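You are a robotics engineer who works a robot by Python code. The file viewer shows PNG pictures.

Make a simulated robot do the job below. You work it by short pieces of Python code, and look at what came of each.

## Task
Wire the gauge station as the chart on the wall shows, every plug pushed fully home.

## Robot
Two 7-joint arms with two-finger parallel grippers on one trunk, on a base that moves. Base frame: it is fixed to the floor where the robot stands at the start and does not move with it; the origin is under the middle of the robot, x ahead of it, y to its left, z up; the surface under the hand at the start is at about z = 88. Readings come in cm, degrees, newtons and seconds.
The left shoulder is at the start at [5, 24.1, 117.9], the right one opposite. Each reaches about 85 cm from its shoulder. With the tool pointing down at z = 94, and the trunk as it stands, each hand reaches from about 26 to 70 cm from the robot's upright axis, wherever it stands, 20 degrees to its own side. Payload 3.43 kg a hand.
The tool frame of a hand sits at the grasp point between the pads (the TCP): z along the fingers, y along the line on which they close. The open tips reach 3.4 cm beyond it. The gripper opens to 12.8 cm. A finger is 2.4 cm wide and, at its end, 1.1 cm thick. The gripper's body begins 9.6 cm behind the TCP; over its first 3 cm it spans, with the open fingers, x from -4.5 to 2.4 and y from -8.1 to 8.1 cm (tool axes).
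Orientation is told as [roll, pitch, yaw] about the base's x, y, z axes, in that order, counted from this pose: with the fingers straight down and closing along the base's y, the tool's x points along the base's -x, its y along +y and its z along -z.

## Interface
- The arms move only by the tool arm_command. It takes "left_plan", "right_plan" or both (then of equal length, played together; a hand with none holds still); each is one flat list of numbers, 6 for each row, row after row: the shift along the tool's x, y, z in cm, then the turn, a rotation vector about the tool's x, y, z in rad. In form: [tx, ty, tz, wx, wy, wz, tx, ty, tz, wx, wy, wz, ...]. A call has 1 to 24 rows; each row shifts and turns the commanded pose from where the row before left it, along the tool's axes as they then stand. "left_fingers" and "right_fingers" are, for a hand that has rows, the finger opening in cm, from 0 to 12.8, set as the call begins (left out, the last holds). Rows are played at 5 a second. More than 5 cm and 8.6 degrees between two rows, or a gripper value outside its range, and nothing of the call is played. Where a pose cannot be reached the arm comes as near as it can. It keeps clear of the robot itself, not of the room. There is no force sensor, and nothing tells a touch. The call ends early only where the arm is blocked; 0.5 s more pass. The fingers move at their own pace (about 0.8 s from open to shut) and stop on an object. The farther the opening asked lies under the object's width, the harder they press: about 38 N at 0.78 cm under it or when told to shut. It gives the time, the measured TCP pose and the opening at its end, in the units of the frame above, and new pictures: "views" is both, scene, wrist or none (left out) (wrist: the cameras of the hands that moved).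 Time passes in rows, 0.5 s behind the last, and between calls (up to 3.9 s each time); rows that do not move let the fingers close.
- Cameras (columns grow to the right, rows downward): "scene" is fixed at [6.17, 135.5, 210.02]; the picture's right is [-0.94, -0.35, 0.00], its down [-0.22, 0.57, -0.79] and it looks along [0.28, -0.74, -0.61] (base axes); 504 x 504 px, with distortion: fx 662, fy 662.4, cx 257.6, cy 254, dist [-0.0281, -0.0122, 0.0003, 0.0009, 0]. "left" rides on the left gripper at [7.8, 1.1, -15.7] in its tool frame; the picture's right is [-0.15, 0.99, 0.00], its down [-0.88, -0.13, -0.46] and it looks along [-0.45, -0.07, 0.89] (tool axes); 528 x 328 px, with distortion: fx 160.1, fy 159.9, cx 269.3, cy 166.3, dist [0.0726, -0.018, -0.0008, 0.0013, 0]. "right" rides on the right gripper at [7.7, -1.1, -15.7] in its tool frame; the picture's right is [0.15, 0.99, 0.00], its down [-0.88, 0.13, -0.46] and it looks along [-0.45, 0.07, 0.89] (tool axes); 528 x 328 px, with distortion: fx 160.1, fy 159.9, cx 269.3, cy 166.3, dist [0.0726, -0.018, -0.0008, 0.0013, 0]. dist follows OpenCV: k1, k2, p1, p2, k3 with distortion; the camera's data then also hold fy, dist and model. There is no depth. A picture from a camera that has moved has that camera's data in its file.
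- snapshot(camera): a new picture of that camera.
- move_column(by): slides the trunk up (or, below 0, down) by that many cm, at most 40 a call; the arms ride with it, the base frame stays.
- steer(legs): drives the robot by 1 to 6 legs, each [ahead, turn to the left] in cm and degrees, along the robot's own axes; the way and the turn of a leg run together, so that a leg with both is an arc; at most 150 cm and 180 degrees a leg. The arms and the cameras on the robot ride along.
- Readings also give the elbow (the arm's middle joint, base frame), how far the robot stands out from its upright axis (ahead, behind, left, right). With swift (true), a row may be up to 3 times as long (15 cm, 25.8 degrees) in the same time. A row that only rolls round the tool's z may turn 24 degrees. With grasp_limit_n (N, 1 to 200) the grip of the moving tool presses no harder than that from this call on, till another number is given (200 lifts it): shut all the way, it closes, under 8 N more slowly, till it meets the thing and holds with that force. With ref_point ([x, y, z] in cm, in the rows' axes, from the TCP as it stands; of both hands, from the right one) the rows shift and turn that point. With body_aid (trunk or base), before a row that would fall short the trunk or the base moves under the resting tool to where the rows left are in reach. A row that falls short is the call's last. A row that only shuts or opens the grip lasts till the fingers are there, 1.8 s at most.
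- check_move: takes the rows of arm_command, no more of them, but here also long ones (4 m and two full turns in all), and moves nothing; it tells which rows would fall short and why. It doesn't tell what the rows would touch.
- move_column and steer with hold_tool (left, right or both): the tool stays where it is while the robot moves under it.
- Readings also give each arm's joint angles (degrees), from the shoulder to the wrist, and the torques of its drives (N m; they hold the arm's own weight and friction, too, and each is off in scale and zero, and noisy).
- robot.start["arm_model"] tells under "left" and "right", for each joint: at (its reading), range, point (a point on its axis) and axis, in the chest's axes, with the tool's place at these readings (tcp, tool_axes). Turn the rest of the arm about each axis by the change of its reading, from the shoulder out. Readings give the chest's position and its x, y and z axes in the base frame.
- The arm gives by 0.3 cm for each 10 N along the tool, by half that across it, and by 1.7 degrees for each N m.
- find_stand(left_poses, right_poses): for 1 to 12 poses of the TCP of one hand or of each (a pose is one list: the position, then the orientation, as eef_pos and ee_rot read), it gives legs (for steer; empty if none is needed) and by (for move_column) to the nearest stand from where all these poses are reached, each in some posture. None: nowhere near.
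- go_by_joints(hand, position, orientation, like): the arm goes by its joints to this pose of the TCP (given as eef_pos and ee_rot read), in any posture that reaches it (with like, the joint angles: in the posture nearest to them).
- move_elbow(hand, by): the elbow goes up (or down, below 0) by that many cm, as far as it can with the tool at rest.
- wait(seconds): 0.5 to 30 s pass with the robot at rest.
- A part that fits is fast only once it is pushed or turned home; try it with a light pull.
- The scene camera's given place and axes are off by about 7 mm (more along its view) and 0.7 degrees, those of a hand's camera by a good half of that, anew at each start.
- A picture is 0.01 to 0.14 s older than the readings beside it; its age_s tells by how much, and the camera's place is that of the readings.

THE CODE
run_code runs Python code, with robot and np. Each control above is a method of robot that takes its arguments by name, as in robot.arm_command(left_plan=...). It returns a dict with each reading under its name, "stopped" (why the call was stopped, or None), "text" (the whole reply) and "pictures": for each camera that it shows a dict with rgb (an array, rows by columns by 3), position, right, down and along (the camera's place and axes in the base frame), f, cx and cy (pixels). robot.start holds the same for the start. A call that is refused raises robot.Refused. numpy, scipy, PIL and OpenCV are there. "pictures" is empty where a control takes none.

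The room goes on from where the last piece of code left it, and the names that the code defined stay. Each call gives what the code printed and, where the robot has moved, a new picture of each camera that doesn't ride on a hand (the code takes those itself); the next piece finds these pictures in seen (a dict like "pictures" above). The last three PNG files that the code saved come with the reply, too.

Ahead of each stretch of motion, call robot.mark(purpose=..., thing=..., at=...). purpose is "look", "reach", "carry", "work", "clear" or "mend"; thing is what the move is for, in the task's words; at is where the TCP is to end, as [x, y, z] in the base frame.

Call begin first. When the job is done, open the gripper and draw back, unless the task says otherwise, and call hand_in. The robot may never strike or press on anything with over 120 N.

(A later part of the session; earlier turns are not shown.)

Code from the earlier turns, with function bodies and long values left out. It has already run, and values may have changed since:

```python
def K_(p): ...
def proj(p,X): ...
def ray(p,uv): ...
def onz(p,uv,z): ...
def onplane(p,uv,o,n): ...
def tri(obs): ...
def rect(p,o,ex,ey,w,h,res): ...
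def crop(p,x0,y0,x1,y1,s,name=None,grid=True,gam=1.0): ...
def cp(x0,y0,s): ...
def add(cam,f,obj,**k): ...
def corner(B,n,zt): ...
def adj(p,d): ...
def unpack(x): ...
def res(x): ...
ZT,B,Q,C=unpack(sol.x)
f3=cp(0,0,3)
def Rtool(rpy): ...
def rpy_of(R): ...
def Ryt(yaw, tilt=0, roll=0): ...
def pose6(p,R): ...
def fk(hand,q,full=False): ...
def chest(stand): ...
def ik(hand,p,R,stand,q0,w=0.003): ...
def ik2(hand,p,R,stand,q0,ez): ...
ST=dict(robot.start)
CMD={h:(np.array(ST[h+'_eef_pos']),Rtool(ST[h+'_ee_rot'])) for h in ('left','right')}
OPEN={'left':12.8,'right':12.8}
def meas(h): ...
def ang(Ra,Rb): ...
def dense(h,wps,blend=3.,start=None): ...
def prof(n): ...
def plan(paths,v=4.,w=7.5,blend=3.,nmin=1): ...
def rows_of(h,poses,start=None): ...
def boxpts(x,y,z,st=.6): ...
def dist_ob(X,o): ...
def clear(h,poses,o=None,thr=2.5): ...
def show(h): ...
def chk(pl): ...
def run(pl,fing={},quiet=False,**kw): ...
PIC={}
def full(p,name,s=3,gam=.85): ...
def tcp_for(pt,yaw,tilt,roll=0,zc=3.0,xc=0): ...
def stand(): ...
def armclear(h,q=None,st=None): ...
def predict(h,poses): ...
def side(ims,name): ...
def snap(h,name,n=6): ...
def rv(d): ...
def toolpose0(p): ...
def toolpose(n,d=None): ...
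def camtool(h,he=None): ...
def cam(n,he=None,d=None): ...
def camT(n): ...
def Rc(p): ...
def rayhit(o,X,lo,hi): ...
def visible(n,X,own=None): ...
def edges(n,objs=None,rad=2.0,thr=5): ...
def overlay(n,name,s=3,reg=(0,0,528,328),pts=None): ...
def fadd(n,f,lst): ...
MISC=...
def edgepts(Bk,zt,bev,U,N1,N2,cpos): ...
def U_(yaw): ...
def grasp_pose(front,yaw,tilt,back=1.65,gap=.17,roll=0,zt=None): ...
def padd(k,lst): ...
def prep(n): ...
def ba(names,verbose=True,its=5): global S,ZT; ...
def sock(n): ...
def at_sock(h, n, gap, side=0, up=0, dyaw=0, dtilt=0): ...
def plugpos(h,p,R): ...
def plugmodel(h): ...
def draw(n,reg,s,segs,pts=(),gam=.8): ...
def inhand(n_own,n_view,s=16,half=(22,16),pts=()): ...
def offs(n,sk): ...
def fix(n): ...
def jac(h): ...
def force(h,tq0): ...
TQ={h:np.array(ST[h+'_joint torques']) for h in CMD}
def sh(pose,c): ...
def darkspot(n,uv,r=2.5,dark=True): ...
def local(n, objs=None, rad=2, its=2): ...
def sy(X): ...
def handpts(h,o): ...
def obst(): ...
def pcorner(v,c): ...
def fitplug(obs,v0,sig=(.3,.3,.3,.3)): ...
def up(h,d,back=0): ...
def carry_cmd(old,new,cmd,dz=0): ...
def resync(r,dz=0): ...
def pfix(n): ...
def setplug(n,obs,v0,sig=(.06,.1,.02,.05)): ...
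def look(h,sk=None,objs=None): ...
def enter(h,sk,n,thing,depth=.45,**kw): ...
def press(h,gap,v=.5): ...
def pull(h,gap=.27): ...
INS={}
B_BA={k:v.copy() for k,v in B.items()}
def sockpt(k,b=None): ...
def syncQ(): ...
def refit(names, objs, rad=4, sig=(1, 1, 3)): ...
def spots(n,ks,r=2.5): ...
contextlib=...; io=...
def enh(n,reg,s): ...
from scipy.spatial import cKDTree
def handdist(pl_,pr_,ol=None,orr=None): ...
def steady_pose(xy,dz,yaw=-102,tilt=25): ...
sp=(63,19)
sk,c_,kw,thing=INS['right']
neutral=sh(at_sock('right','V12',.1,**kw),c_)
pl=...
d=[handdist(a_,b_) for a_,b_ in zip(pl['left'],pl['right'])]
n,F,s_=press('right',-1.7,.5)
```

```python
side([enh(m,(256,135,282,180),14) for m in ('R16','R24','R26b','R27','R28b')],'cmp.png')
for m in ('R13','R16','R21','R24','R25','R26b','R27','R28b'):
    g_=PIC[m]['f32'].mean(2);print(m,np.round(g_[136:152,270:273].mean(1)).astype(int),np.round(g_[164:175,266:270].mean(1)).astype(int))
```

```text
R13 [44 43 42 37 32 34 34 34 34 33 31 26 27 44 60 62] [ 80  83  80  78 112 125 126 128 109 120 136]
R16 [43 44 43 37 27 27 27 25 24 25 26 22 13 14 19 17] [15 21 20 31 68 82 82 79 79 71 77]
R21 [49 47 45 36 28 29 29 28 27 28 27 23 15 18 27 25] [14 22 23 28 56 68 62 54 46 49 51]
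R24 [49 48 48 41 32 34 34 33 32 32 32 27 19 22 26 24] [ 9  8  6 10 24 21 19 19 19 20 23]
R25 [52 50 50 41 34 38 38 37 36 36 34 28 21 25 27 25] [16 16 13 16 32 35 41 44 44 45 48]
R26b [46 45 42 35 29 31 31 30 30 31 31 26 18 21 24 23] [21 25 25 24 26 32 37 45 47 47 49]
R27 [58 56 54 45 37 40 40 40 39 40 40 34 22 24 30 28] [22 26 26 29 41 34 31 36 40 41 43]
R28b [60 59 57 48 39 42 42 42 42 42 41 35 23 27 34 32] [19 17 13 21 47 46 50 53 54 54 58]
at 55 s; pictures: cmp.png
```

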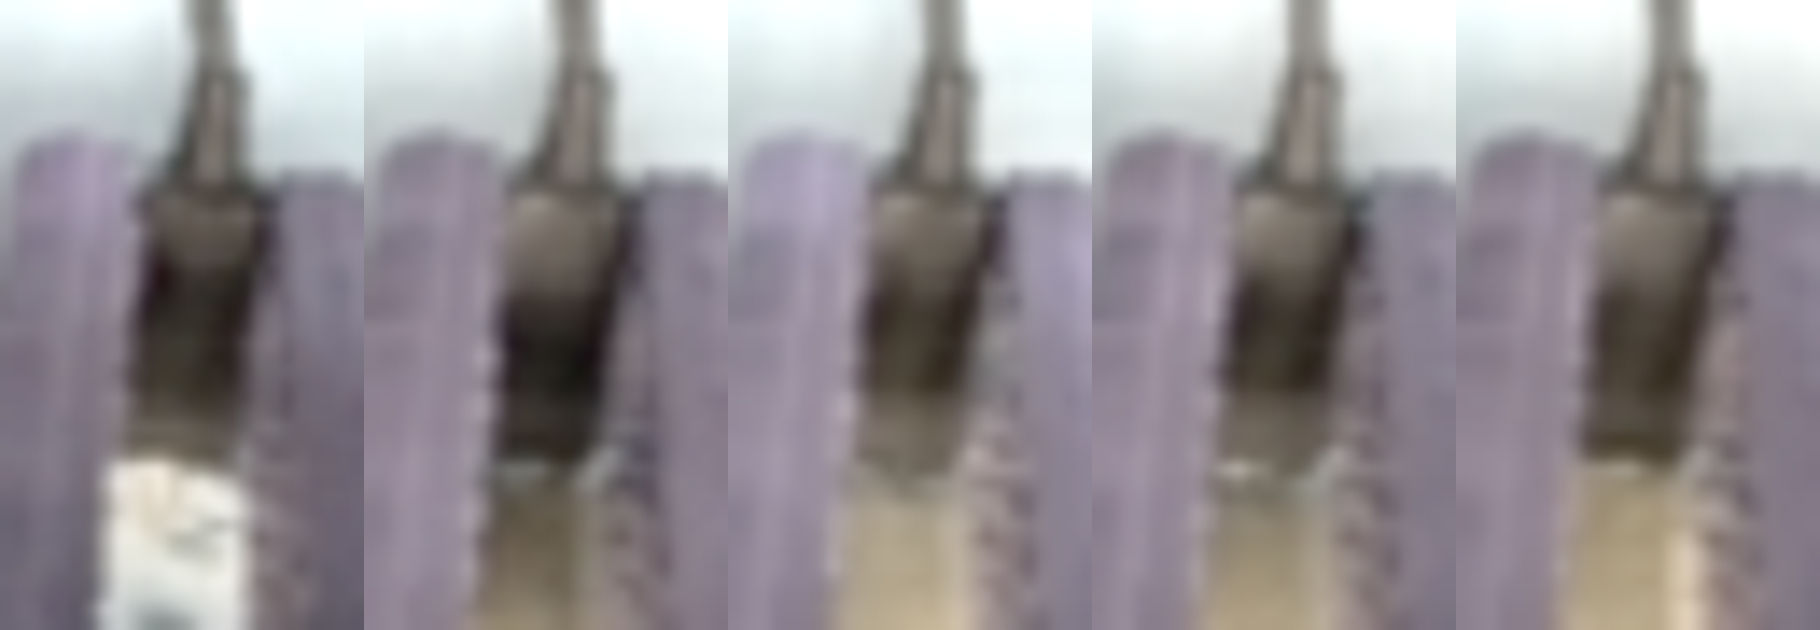

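```python
def depth(n,sk,obj,ks):
    with contextlib.redirect_stdout(io.StringIO()):
        refit([n],[obj],2)
        if ks: spots(n,ks,3.5);refit([n],[obj],1.5)
    print(obj,'moved',B[obj][:3]-B_BA[obj][:3]);return offs(n,sk)[0]
sk,c_,kw,thing=INS['right'];INS['right']=(sk,c_,dict(dtilt=.8),thing)
n,F,s_=pull('right',.22);depth(n,'V12','hub',['CH3','CH1']);snap('right','R29b',30)
side([enh(m,(256,135,282,180),14) for m in ('R27','R28b','R29b')],'cmp2.png')
```

```text
right [49.86 13.95 95.02] [ -0.3   2.8 -11.1] err [-0.17 -0.24 -0.14] [-0.31 -0.04  0.07] open 1.16 q [100.1, -14.4, -103.4, 64.7, -71.2, 80.6, -92.9] elb [42.7, -14.3, 123.01] chest z 118.36
force [-0.55  2.26  2.73] -0.9784680564377185
R29 DP [ 0.03 -0.    0.03 -0.17  0.13 -0.04] {'sup': (36, 0.46), 'dep': (25, 0.31), 'rd': (27, 0.36), 'hub': (40, 0.26), 'hei': (5, 0.17), 'run': (28, 0.75)}
R29 V12 shoulder (along,left,up) [-0.03  0.03  0.14] tip [1.02 0.03 0.15] est-cmd [-0.04 -0.26 -0.06]
hub moved [ 0.41 -0.37  3.  ]
R29 V12 shoulder (along,left,up) [-0.11  0.02  0.15] tip [0.95 0.01 0.16] est-cmd [-0.03 -0.26 -0.05]
at 56 s; pictures: scene, cmp2.png
```

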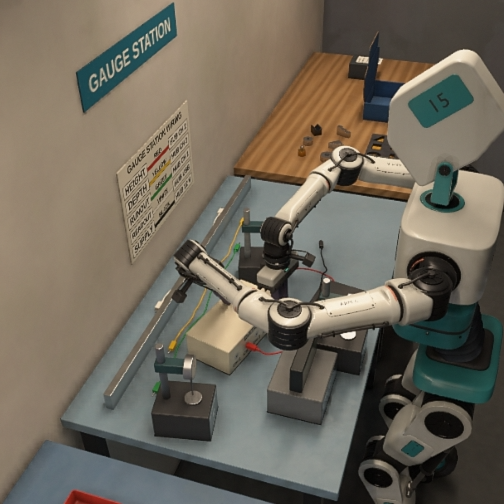

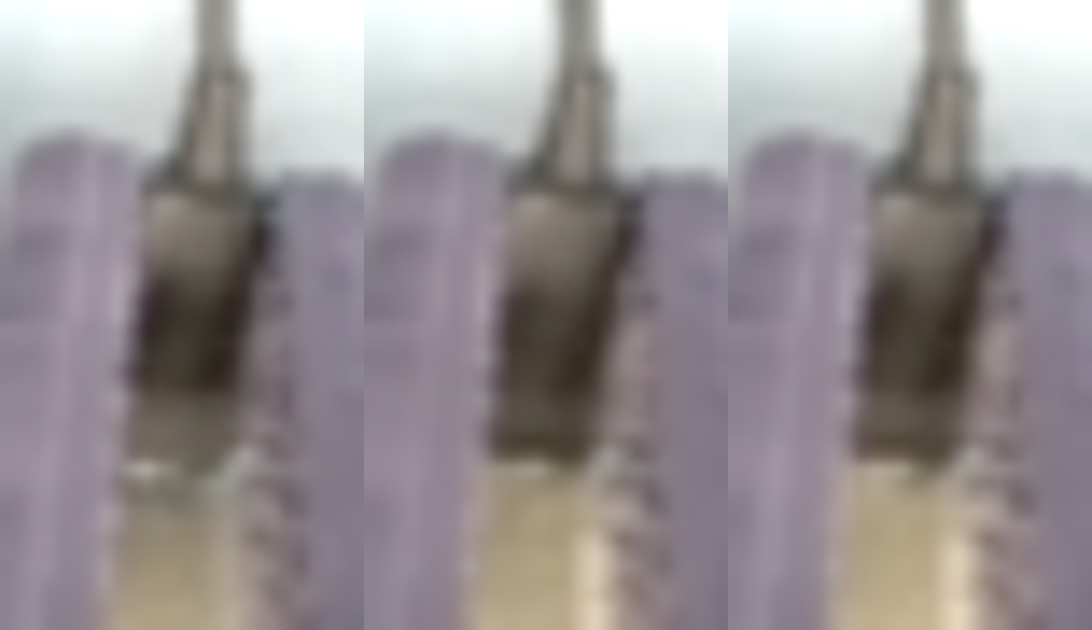

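```python
f=cp(380,130,8)
vgR=fitplug([('R12',c,f(u-640,v)) for c,(u,v) in dict(BRb=(893,156),BRT=(938,165),BLT=(987,175),FLT=(925,290),FRT=(880,288),FRb=(835,265),tip=(846,338)).items()],np.array([74.6,-15.5,-86,2.7,1.2,1.0,1.33]),(.05,.05,.03,.05))
q=cam('R12');print('yellow',[onz(q,f(u-640,v),88.2)[:2] for u,v in [(1030,150),(1000,215),(960,300),(915,385),(830,580)]])
print('yR rear',onz(q,f(765-640,712),89))
gR_hold=([60,-17,116],Ryt(-70,15))
OPEN['right']=2.6
pl=plan({'left':[up('left',5),([54,30,113],Ryt(-55,18)),([44,33,115],Ryt(-15,12))],'right':[up('right',6,.3),([51,8,112],Ryt(-25,3)),([54,-8,116],Ryt(-50,10)),gR_hold]})
pl['left']=[CMD['left']]*3+pl['left'];pl['right']=[CMD['right']]*3+pl['right']
chk(pl);print([handdist(a_,b_) for a_,b_ in zip(pl['left'],pl['right'])])
for h in pl: predict(h,pl[h])
```

```text
plug [ 74.17 -15.19 -84.8    2.69   1.14   1.02   1.38] res 0.95
yellow [array([ 75.77, -11.89]), array([ 76.04, -13.34]), array([ 76.39, -15.33]), array([ 76.65, -17.47]), array([ 77.67, -22.82])]
yR rear [ 77.35 -26.43  89.  ]
rows 18
every row is in reach
left {('finger', 'hub'): (-0.68, 0)}
right {('finger', 'hub'): (0.32, 0)}
[4.3, 4.3, 4.3, 4.4, 4.3, 5.1, 6.5, 8.1, 10.2, 13.5, 17.4, 20.3, 21.8, 23.6, 25.6, 28.1, 30.6, 31.9]
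pred left [ 123.   75.  -85.  119.  110. -107.   33.] 0.0 [ 21.  54. 124.] {}
pred right [ 126.   20. -108.   75.  -70.  102.  -62.] 0.0 [ 38. -33. 135.] {}
at 56 s; pictures: scene
```

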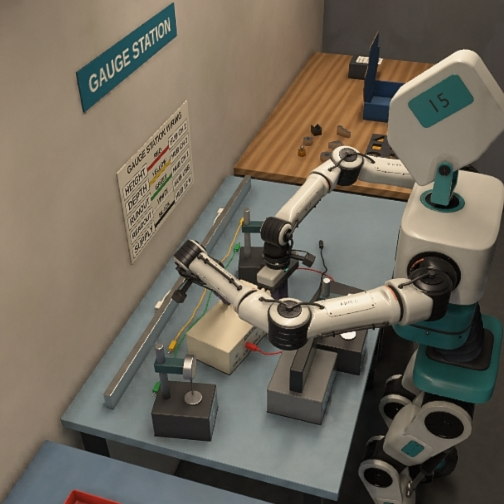

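```python
robot.mark(purpose='clear',thing='black plug at the hub',at=list(map(float,gR_hold[0])))
run(pl,{'right':2.6})
snap('left','L30');snap('right','R30')
robot.mark(purpose='reach',thing='plug of the green lead',at=[74,-13,98])
keep=CMD['right'];r=robot.steer(legs=[[0,50]],hold_tool='right');resync(r);CMD['right']=keep;show('right');print(r['text'])
crop(PIC['L30'],120,100,320,220,7,'a30.png');full(snap('right','R31'),'b31.png')
```

```text
left [ 43.77  33.   114.86] [  0.  -12.1 -14.6] err [-0.23  0.   -0.14] [-0.03 -0.1   0.4 ] open 0.0 q [124.1, 75.7, -85.7, 119.9, 110.5, -107.1, 33.8] elb [21.02, 53.79, 123.48] chest z 118.01
right [ 60.13 -17.1  115.92] [ -0.3 -15.2 -69.3] err [ 0.13 -0.1  -0.08] [-0.29  0.2   0.62] open 2.59 q [126.5, 20.2, -109.3, 74.7, -69.3, 102.0, -62.5] elb [37.51, -33.03, 135.26] chest z 118.01
stand [  8.34  -0.02  29.67 118.05] [8.24, -0.1, 29.7] stopped in leg 1: the robot was blocked (the scanner: something stands in the base's way); the commanded pose is now the measured one
left [ 22.8   46.27 114.96] [ -0.1 -12.2  15.2] err [-0.16 -0.01 -0.04] [-0.04 -0.22  0.51] open 0.0 q [125.9, 75.9, -88.0, 120.0, 110.7, -106.5, 33.6] elb [-6.91, 52.75, 123.52] chest z 118.05
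right [ 60.06 -17.29 115.91] [  0.  -15.2 -70.2] err [ -1.55 -28.04  -0.09] [ -0.17  -0.12 -29.87] open 2.59 q [148.7, 64.1, -122.8, 106.4, -72.6, 115.2, -45.2] elb [45.63, -37.68, 130.15] chest z 118.05
right [ 60.06 -17.29 115.91] [  0.  -15.2 -70.2] err [ 0.06 -0.29 -0.09] [-0.19 -0.07 -0.2 ] open 2.59 q [148.7, 64.1, -122.8, 106.4, -72.6, 115.2, -45.2] elb [45.63, -37.68, 130.15] chest z 118.05
t: 68.5
left_eef_pos: [22.8, 46.27, 114.96]
left_ee_rot: [-0.1, -12.2, 15.2]
left_opening: 0.0
left_joint angles: [125.9, 75.9, -88.0, 120.0, 110.7, -106.5, 33.6]
left_joint torques: [7.86, -4.71, 6.57, -3.04, -0.3, 0.02, -0.06]
left_elbow: [-6.91, 52.75, 123.52]
right_eef_pos: [60.06, -17.29, 115.91]
right_ee_rot: [0.0, -15.2, -70.2]
right_opening: 2.59
right_joint angles: [148.7, 64.1, -122.8, 106.4, -72.6, 115.2, -45.2]
right_joint torques: [8.0, -6.69, 5.19, -1.79, -0.16, 0.23, 0.02]
right_elbow: [45.63, -37.68, 130.15]
trunk travel left (down, up): [-35.3, 4.9]
robot x, y, heading: [8.24, -0.1, 29.7]
stands out: [43.8, 28.0, 60.0, 58.3]
chest position: [8.34, -0.02, 118.05]
chest axes: [[0.8689, 0.495, 0.0], [-0.495, 0.8689, 0.0], [0.0, 0.0, 1.0]]
stopped in leg 1: the robot was blocked (the scanner: something stands in the base's way); the commanded pose is now the measured one
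at 69 s; pictures: scene, a30.png, b31.png
```

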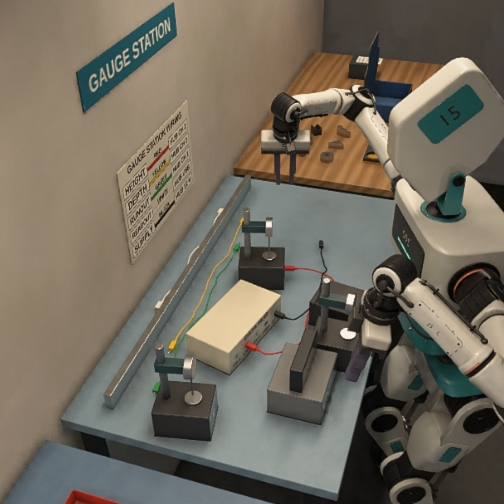

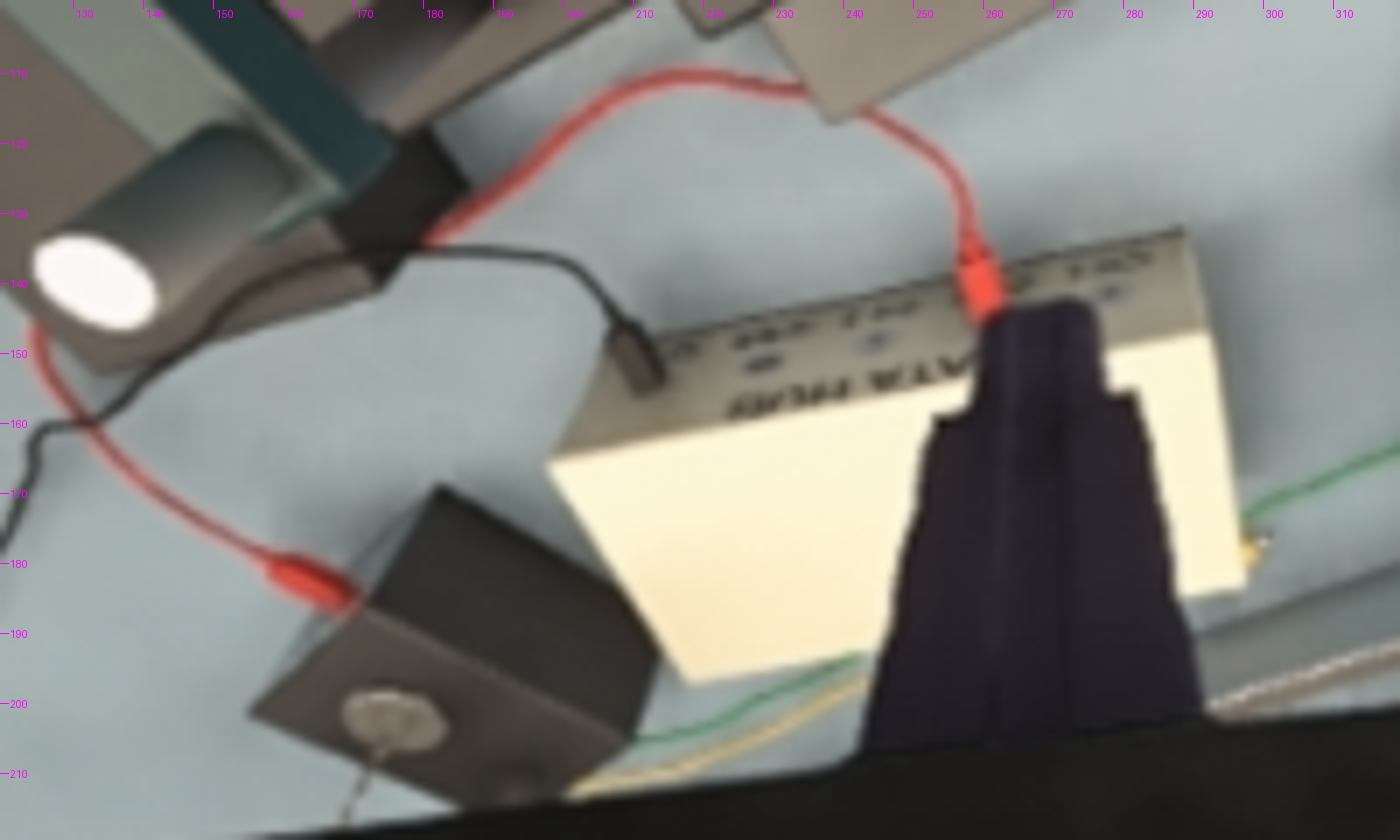

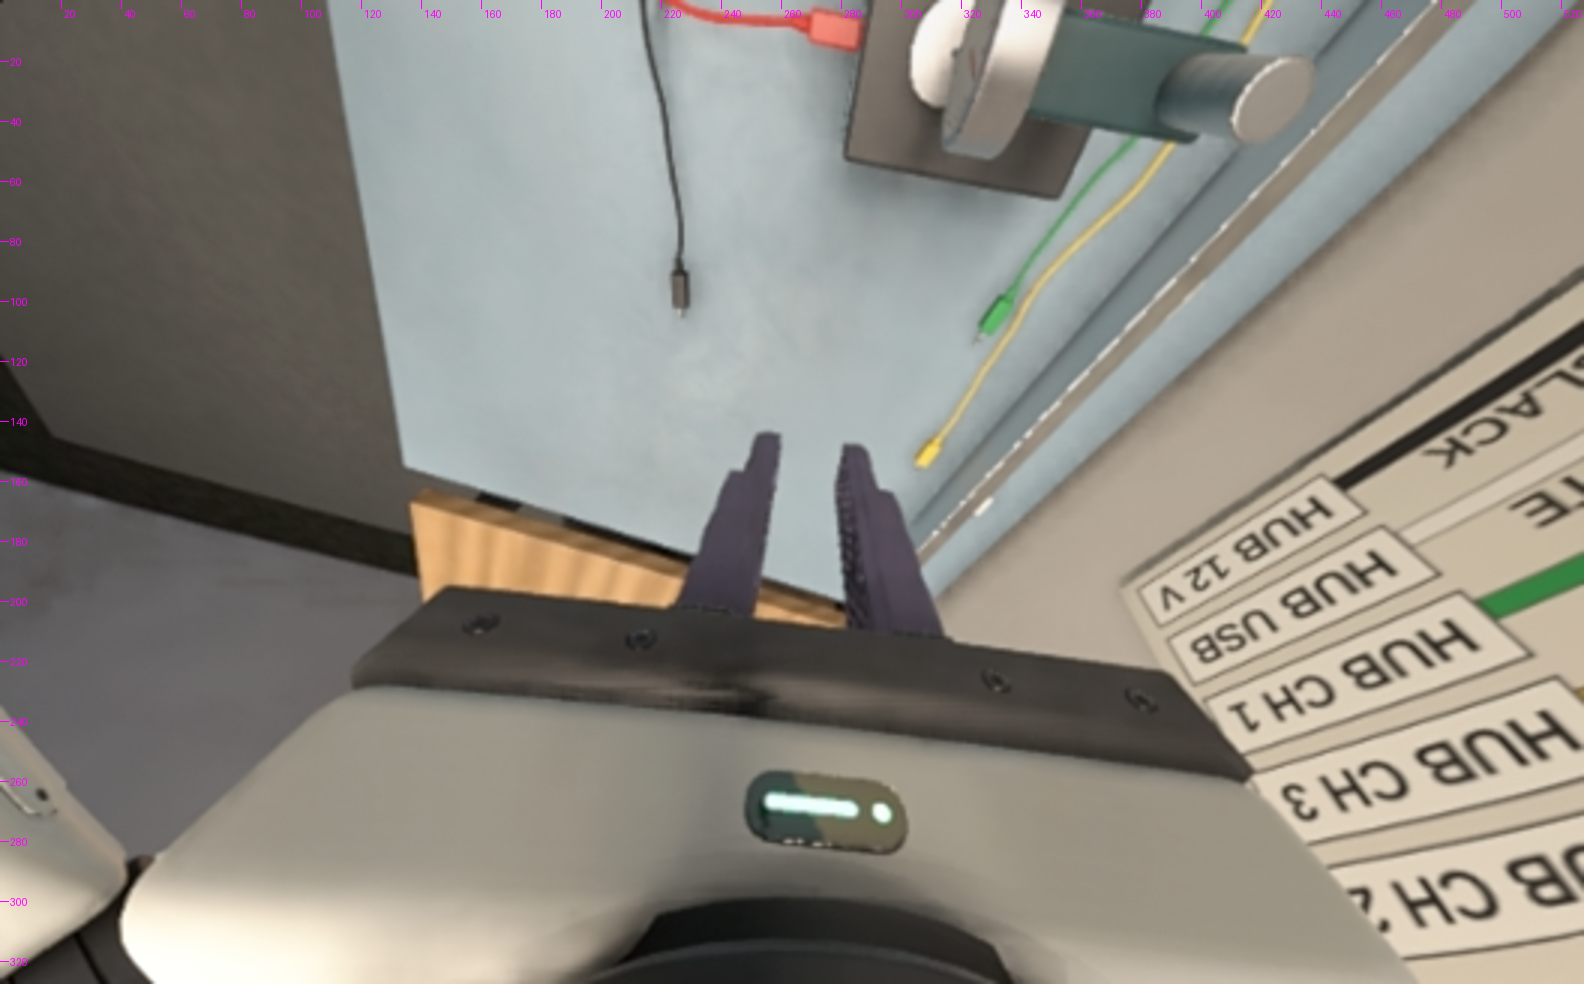

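```python
for h in CMD: CMD[h]=meas(h)
refit(['L30'],['hub'],2)
pre=grasp_pose(vgR[:2],vgR[2],12,zt=88+5)
pl=plan({'right':[([71,-15,110],Ryt(-82,13)),pre]});chk(pl);predict('right',pl['right'])
robot.mark(purpose='reach',thing='plug of the green lead',at=list(map(float,pre[0])))
OPEN['right']=2.1
run(pl,{'right':2.1});print(armclear('right'))
full(snap('right','R32'),'a32.png');local('R32')
side([draw('R32',(250,105,300,165),16,[],[pcorner(vgR,c) for c in ('FLT','FRT','BLT','BRT','tip')])],'b32.png')
```

```text
hub [ 53.27  22.7  -10.55] moved [ 0.43 -0.33  3.37]
L30 DP [-0.06  0.02  0.02 -0.04  0.1  -0.33] {'sup': (31, 0.09), 'dep': (36, 0.26), 'rd': (43, 0.13), 'hub': (78, 0.27), 'hei': (7, 0.7), 'run': (75, 0.32), 'disp': (33, 0.1)}
rows 9
every row is in reach
right {}
pred right [ 117.   50. -130.   78.  -78.   84.  -45.] 0.0 [ 53. -29. 126.] {}
right [ 73.96 -12.92  96.67] [ -0.2 -12.3 -84.8] err [ 0.01 -0.08 -0.08] [-0.32  0.17 -0.04] open 2.08 q [113.5, 51.2, -124.7, 77.2, -80.6, 87.0, -44.7] elb [52.96, -29.04, 125.24] chest z 118.02
{}
R32 DP [ 0.02  0.06  0.04 -0.    0.04 -0.04] {'hei': (32, 0.39)}
at 71 s; pictures: scene, a32.png, b32.png
```

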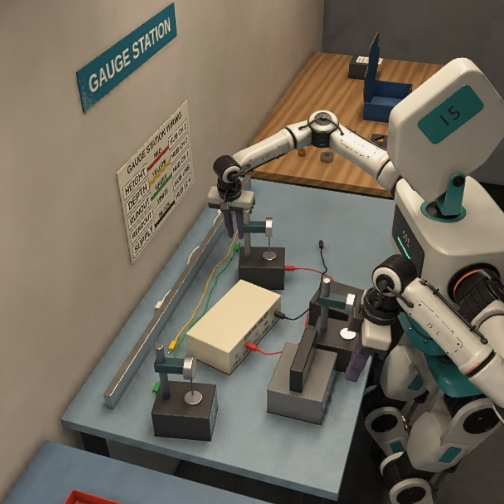

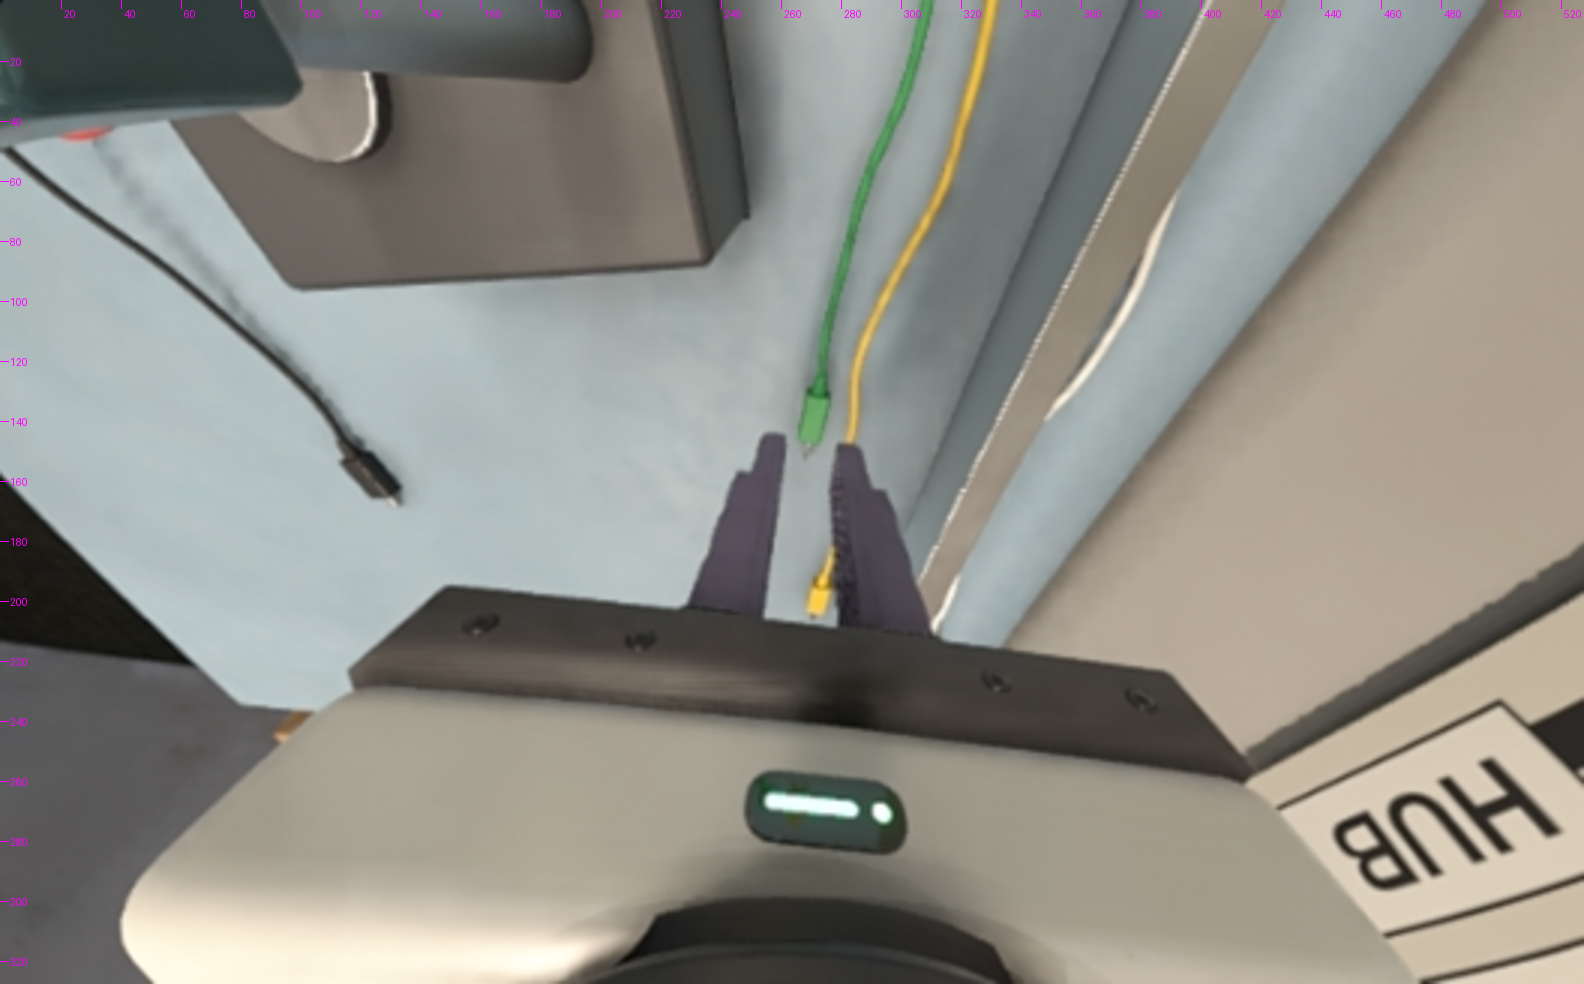

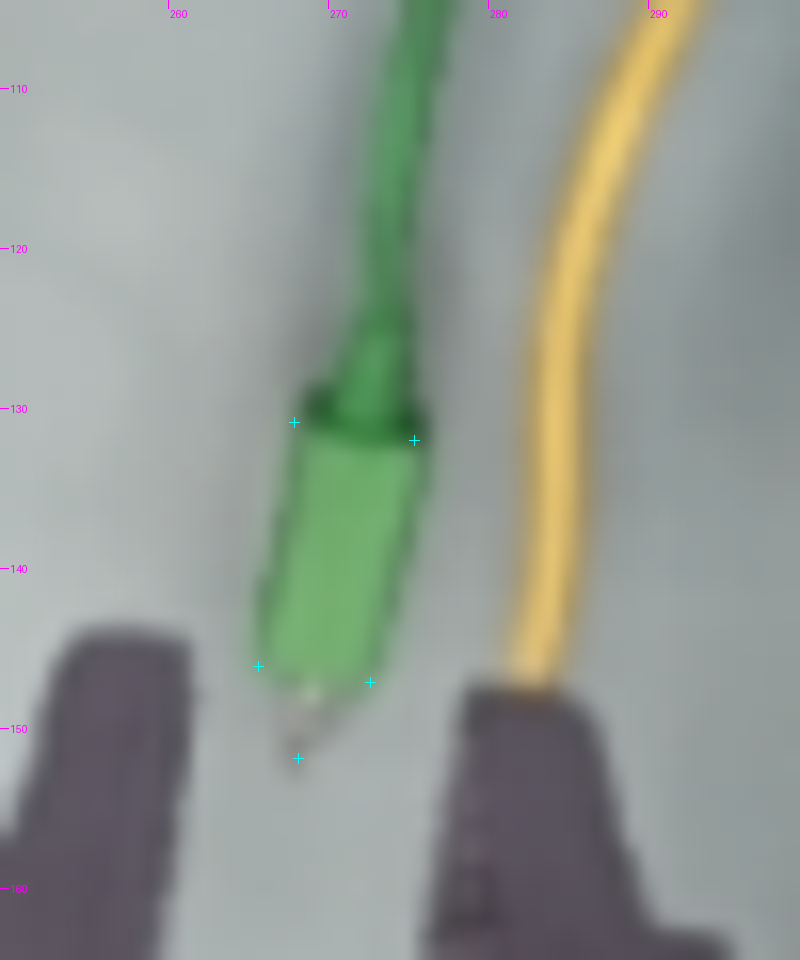

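```python
f=cp(250,105,16)
JACK=(2.7,1.2,1.0,1.35)
vgR=fitplug([('R32',c,f(*uv)) for c,uv in dict(BRT=(298,425),BLT=(432,447),FRT=(250,675),FLT=(378,700),tip=(293,778)).items()],np.array([74.2,-15.3,-86,*JACK]),(.03,.1,.02,.05))
q=cam('R32');Mg=np.array([U_(vgR[2]),U_(vgR[2]+90)])
print('yellow rel',[Mg@(onz(q,f(*uv),88.2)-[vgR[0],vgR[1],0]) for uv in [(572,280),(557,420),(553,550),(535,670)]])
print('wall',[sy(onz(q,f3(*uv),88)) for uv in [(1485,5),(1250,300),(1003,645)]],'rail top back',[sy(onz(q,f3(*uv),93)) for uv in [(1275,5),(1100,330),(960,570)]],'front',[sy(onz(q,f3(*uv),93)) for uv in [(1205,5),(1040,330)]],'foot',[sy(onz(q,f3(*uv),88)) for uv in [(1130,5),(985,350)]])
g=grasp_pose(vgR[:2],vgR[2],12,back=1.72,gap=.2,zt=88);c_=pfix('R32');print(c_)
g=sh(g,-.12*U_(vgR[2]+90))
pl=plan({'right':[sh(g,c_*[1,1,.5])]},v=1.8);chk(pl)
TQ['right']=np.array(ST['right_joint torques'])
robot.mark(purpose='reach',thing='plug of the green lead',at=list(map(float,g[0])))
run(pl,{'right':2.0});print(force('right',TQ['right']))
snap('right','R33');local('R33');print(toolpose('R33')[0]-g[0])
crop(PIC['R33'],245,125,295,180,16,'a33.png',gam=.7)
```

```text
plug [ 74.19 -15.32 -86.71   2.73   1.27   1.     1.39] res 0.55
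yellow rel [array([-4.3 ,  1.64]), array([-2.9 ,  1.83]), array([-1.52,  2.12]), array([-0.12,  2.26])]
wall [array([91.11, -1.32, 88.  ]), array([ 90.43, -10.4 ,  88.  ]), array([ 90.83, -36.33,  88.  ])] rail top back [array([81.98, -3.24, 93.  ]), array([ 82.21, -11.17,  93.  ]), array([ 81.93, -24.07,  93.  ])] front [array([80.33, -3.47, 93.  ]), array([ 80.18, -11.48,  93.  ])] foot [array([80.45, -2.97, 88.  ]), array([ 80.48, -14.19,  88.  ])]
[ 0.04 -0.06  0.01]
rows 4
every row is in reach
right {('finger', 'table'): (0.25, 3)}
right [ 73.83 -13.03  91.82] [  0.  -12.3 -86.4] err [-0.15 -0.07  0.04] [-0.3  -0.02  0.31] open 2.08 q [106.4, 51.9, -122.4, 77.1, -83.8, 82.9, -41.9] elb [53.45, -29.07, 123.04] chest z 118.05
[-0.76 -0.94 -3.3 ]
R33 DP [ 0.04  0.07 -0.04 -0.03 -0.04 -0.1 ] {'hei': (28, 0.27)}
[-0.12 -0.    0.04]
at 72 s; pictures: scene, a33.png
```

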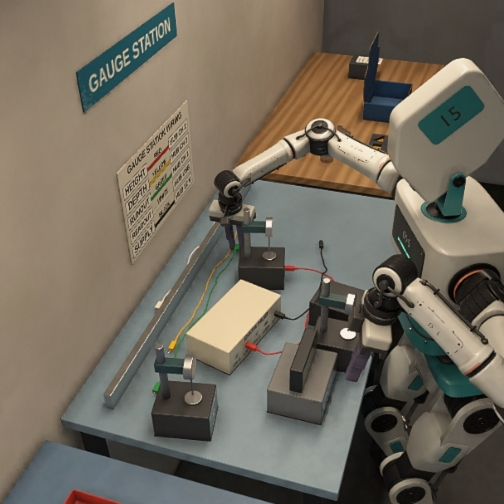

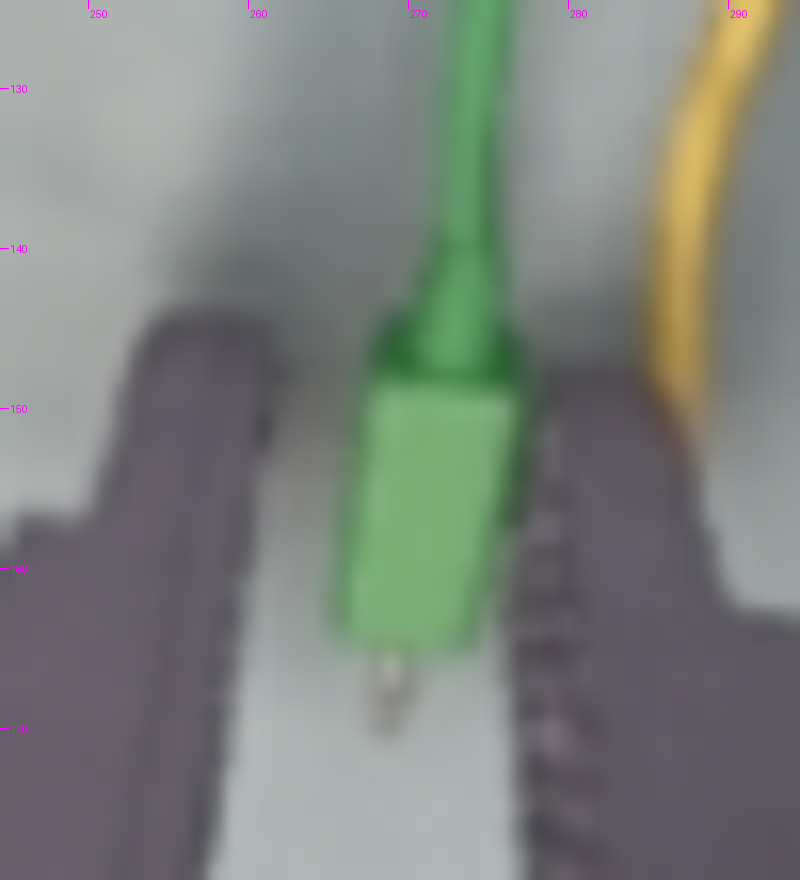

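```python
run({'right':[CMD['right']]*3},{'right':0})
snap('right','R34');local('R34')
crop(PIC['R34'],245,125,295,180,16,'a34.png',gam=.7)
```

```text
right [ 74.13 -12.93  91.85] [  0.6 -12.1 -86.8] err [0.15 0.03 0.07] [-0.07 -0.59  0.04] open 1.19 q [106.5, 52.1, -122.3, 77.4, -84.2, 82.5, -41.5] elb [53.41, -29.01, 122.85] chest z 118.04
R34 DP [-0.06  0.11 -0.03 -0.02 -0.02 -0.05] {'hei': (22, 0.08)}
at 73 s; pictures: scene, a34.png
```

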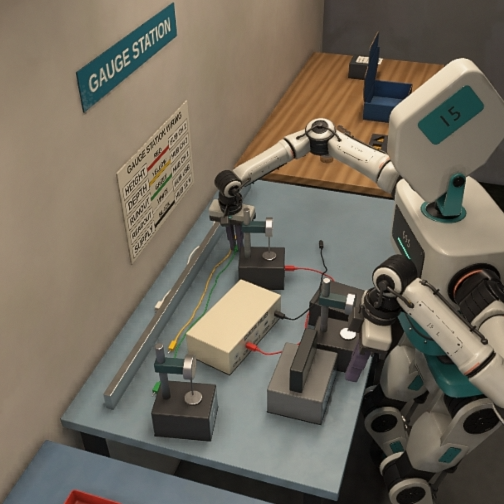

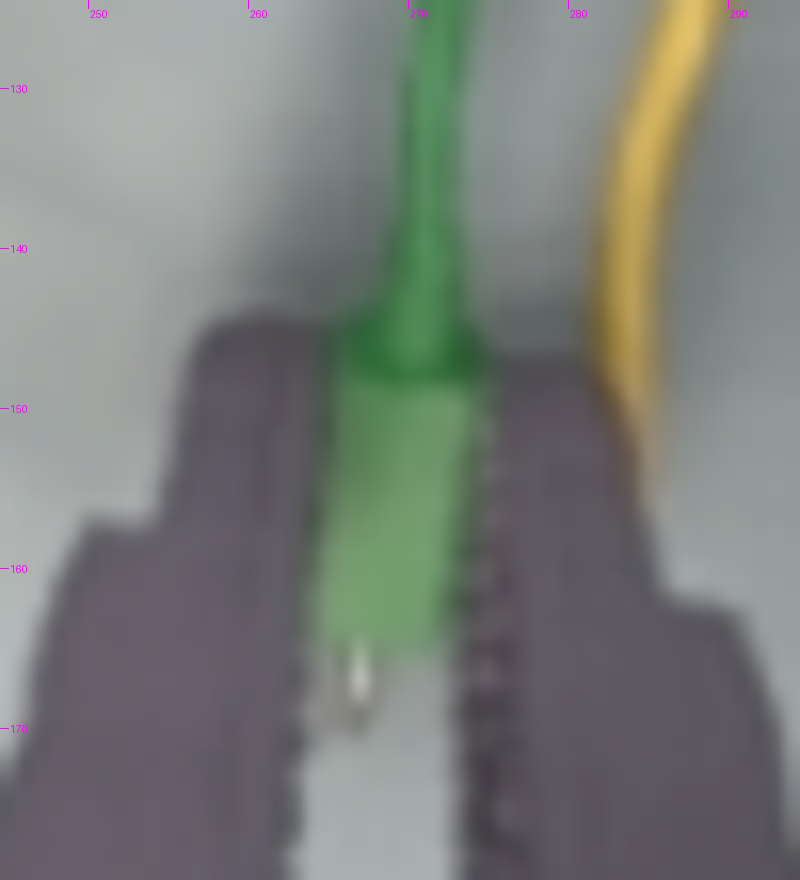

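```python
f=cp(245,125,16)
setplug('R34',[(c,f(*uv)) for c,uv in dict(BRT=(330,372),BLT=(482,392),FRT=(303,640),FLT=(445,660),tip=(347,738)).items()],[74.2,-15.3,-86,*JACK],(.03,.1,.02,.05))
OPEN['right']=1.19
tr=at_sock('right','CH1',2.3)
wp=[up('right',8),([73,0,113],Ryt(-85,-5)),([68,20,114],Ryt(-78,-25)),([58,34,108],Ryt(-62,-25)),([51.5,35,102.5],Ryt(-25,0)),(tr[0]+[0,.3,5],Ryt(-11,10))]
pl=plan({'right':wp},v=3.8,blend=3);chk(pl);predict('right',pl['right'])
```

```text
plug [ 74.23 -15.14 -85.5    2.71   1.21   1.     1.38] res 0.43
F [-1.56  0.03  3.75] tilt 12.11536356916027 yaw in hand 1.1532599693161518
rows 27
right hand would fall short: row 12 (row 12: the arm would meet the robot's body; short by 0.3 cm and 2.0 degrees; another posture of the arm reaches the last pose; with body_aid the robot looks for a place from which the rows are in reach)
right {('finger', 'table'): (1.75, 0)}
pred right [ 107.  -14. -109.   51.  -72.   85.  -78.] 0.0 [ 45.   4. 126.] {}
at 73 s; pictures: scene
```

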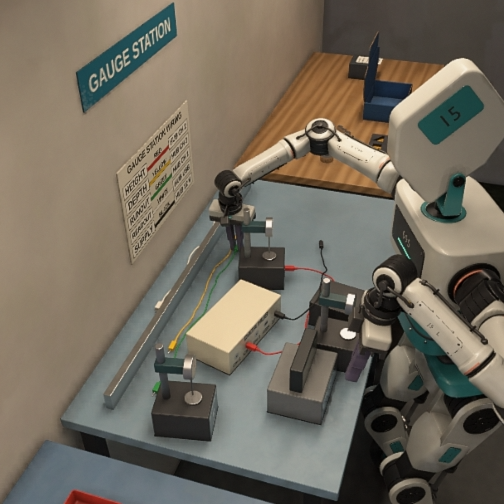

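```python
wp=[up('right',8),([73,0,113],Ryt(-85,-5)),([68,20,114],Ryt(-78,-25)),([59,34,108],Ryt(-62,-27)),([52.5,33.5,102],Ryt(-28,-5)),(tr[0]+[0,0,4.5],Ryt(-11,7))]
pl=plan({'right':wp},v=3.8,blend=3);chk(pl);predict('right',pl['right'])
ext=pl['right'][::-1][::2][::-1]+[tr,at_sock('right','CH1',-1.2)]
print(robot.check_move(right_plan=rows_of('right',ext))['text']);predict('right',ext)
print(clear('right',[tr,at_sock('right','CH1',0)]))
```

```text
rows 27
every row is in reach
right {('finger', 'table'): (1.74, 0)}
pred right [ 106.  -13. -108.   51.  -71.   85.  -79.] 0.0 [ 45.   3. 126.] {}
every row is in reach
pred right [ 102.  -12. -113.   51.  -77.   81.  -80.] 0.0 [ 46.   3. 123.] {}
{('finger', 'hub'): (0.43, 1)}
at 73 s; pictures: scene
```

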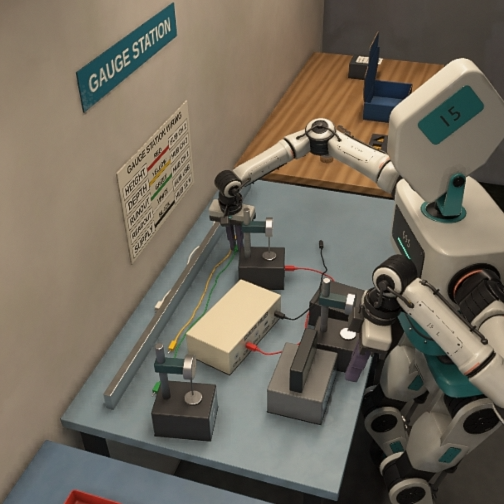

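```python
pl=plan({'right':wp},v=4.4,w=8.45,blend=3.5);print(len(pl['right']),clear('right',pl['right']))
robot.mark(purpose='carry',thing='green plug to HUB CH 1',at=list(map(float,tr[0])))
run(pl);print(armclear('right'))
full(snap('right','R35'),'a35.png');crop(snap('scene','S3',3),130,200,380,450,5,'b35.png')
```

```text
24 {('finger', 'table'): (1.95, 0)}
right [50.31 32.42 99.68] [ -0.3  -6.7 -10.9] err [-0.1  -0.14 -0.12] [-0.24  0.35  0.06] open 1.19 q [105.4, -12.4, -106.9, 51.0, -72.1, 86.0, -78.9] elb [45.64, 3.38, 125.31] chest z 117.92
{}
at 78 s; pictures: scene, a35.png, b35.png
```

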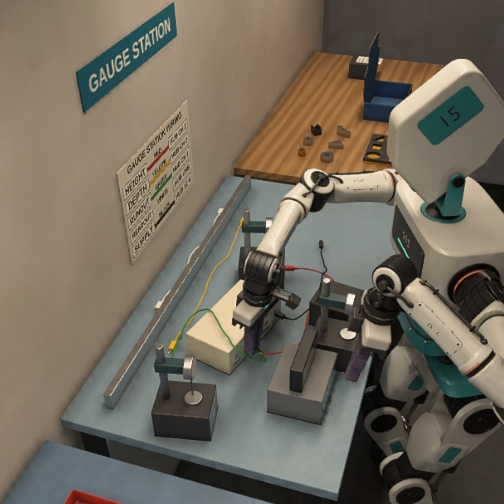

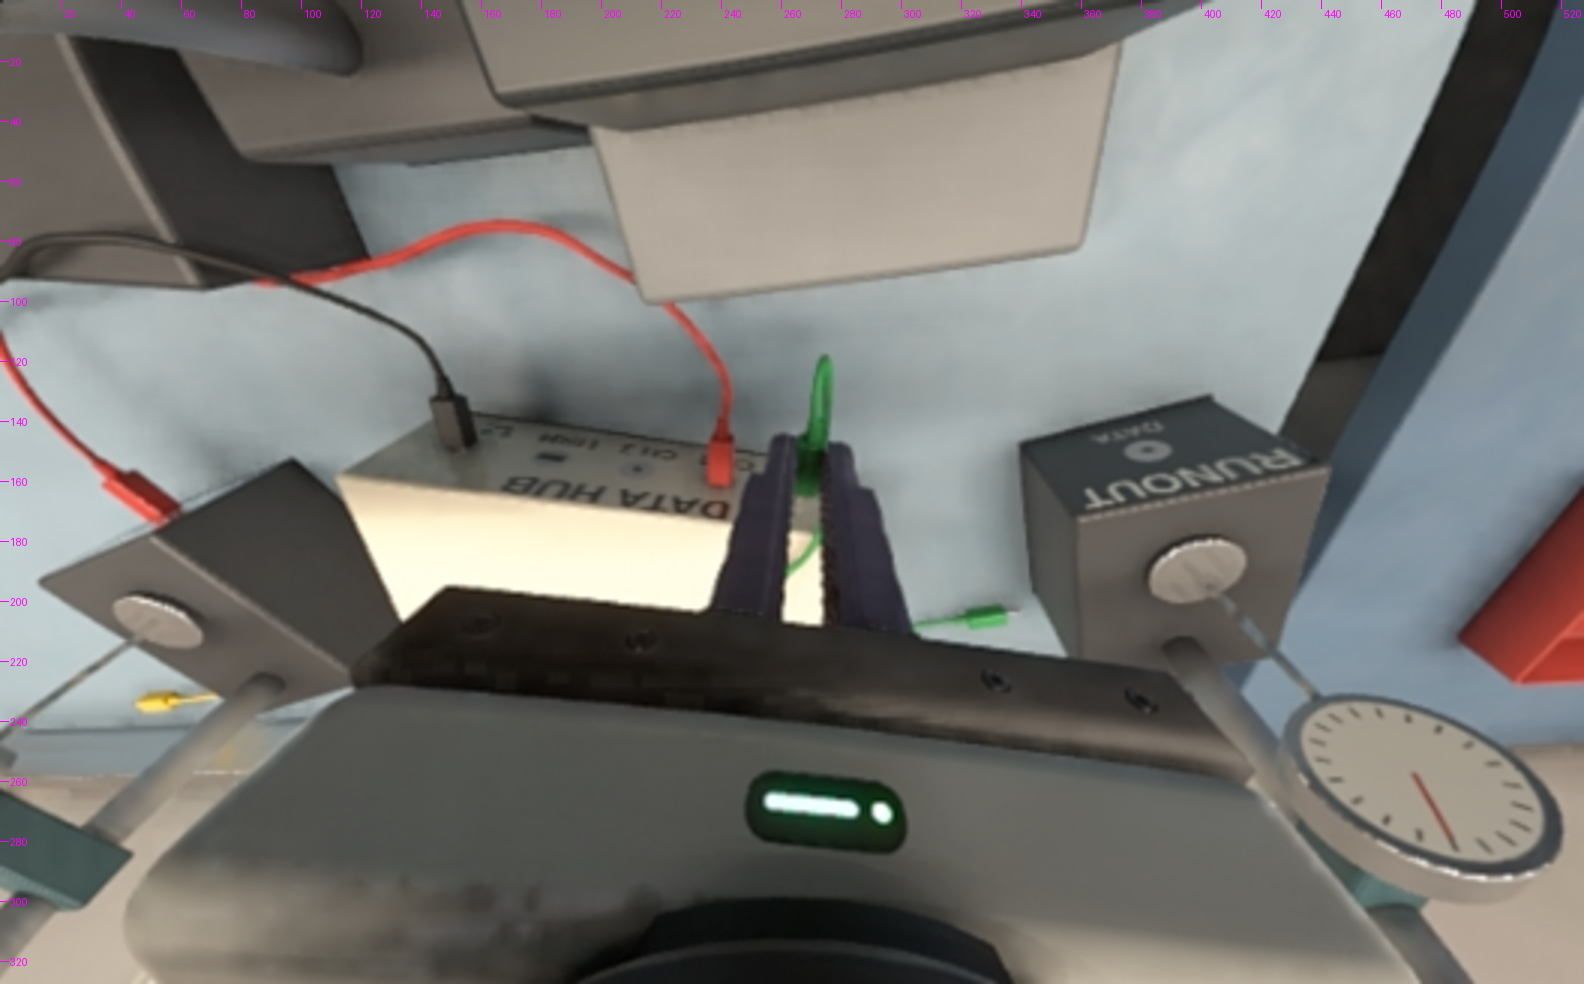

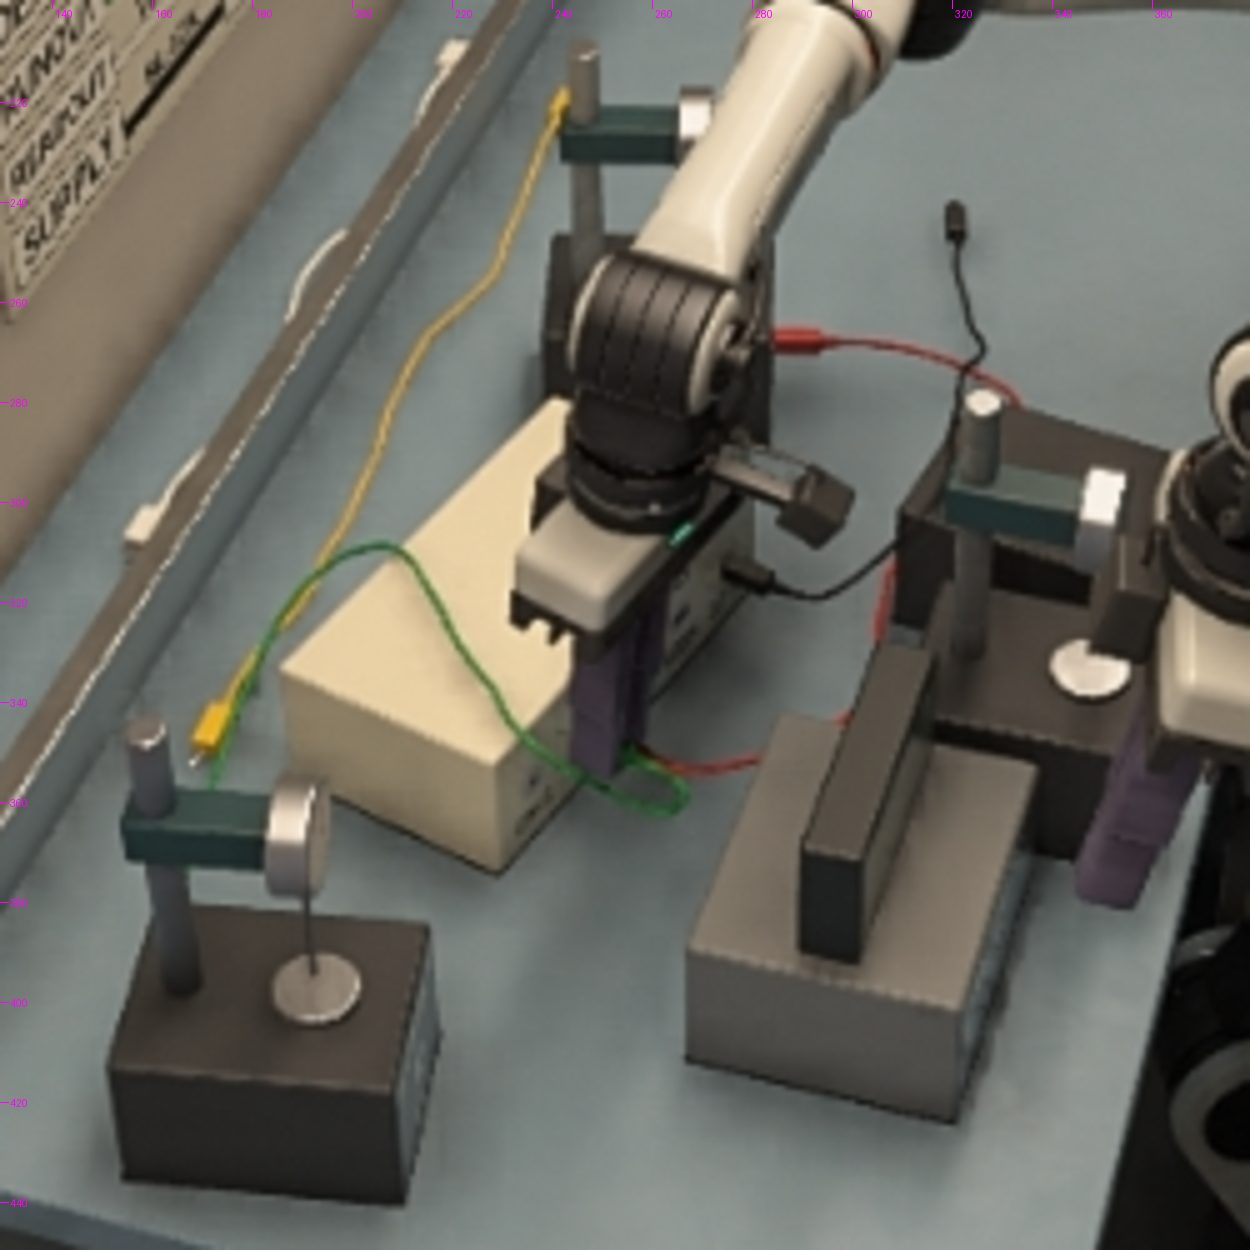

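```python
refit(['R35'],['hub'],2);spots('R35',['CH3','runs'],3);refit(['R35'],['hub'],1.5)
offs('R35','CH1')
def Scam(n): return adj(PIC[n],MISC['sc'])
f=cp(130,200,5);Sx=Scam('S3');p,yaw=sock('CH1');M=np.array([U_(yaw),U_(yaw+90),[0,0,1]])
print('edge',M@(onz(cam('R35'),f3(820,537),96.1)-p),M@(onz(cam('R35'),f3(790,572),96.1)-p),[M@(onz(Sx,f(*u),96.1)-p) for u in [(525,738),(480,680),(430,600)]])
X,e=tri([(Sx,f(688,797)),(cam('R35'),f3(826,360))]);print(M@(X-p),e)
for uv in [(555,765),(580,780),(630,802),(670,810)]: print(uv,[M@(onplane(Sx,f(*uv),p+l*U_(yaw+90),U_(yaw+90))-p) for l in (0.5,1.5)])
```

```text
hub [53.26 22.49 -9.62] moved [ 0.42 -0.54  4.3 ]
R35 DP [-0.12 -0.02  0.09  0.06 -0.14  0.15] {'sup': (19, 0.17), 'dep': (26, 0.27), 'rd': (23, 0.19), 'hub': (48, 0.18), 'hei': (36, 0.26), 'run': (61, 0.3), 'disp': (12, 0.29)}
CH3 [211.7  155.91] [ 0.31 -0.05]
runs [382.14 150.15] [-0.07 -0.69]
hub [53.28 22.51 -9.75] moved [ 0.44 -0.51  4.17]
R35 DP [-0.11 -0.04  0.1   0.1  -0.18  0.13] {'sup': (19, 0.15), 'dep': (26, 0.21), 'rd': (22, 0.14), 'hub': (48, 0.19), 'hei': (35, 0.22), 'run': (60, 0.38), 'disp': (11, 0.33)}
R35 CH1 shoulder (along,left,up) [-2.76  0.06  4.37] tip [-1.39  0.03  4.24] est-cmd [-0.25 -0.14  0.06]
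edge [0.04 1.19 4.15] [ 2.59 -0.06  4.15] [array([-0.25,  1.33,  4.15]), array([ 3.82, -0.89,  4.15]), array([ 9.18, -4.42,  4.15])]
[-8.67  0.23  3.57] [array([-0.2, -0.1]), array([-0. , -0.4])]
(555, 765) [array([-1.36,  0.5 ,  2.14]), array([-2.04,  1.5 ,  3.38])]
(580, 780) [array([-2.79,  0.5 ,  1.85]), array([-3.45,  1.5 ,  3.09])]
(630, 802) [array([-5.63,  0.5 ,  1.83]), array([-6.26,  1.5 ,  3.07])]
(670, 810) [array([-7.88,  0.5 ,  2.48]), array([-8.49,  1.5 ,  3.71])]
at 78 s; pictures: none, as the robot has not moved
```

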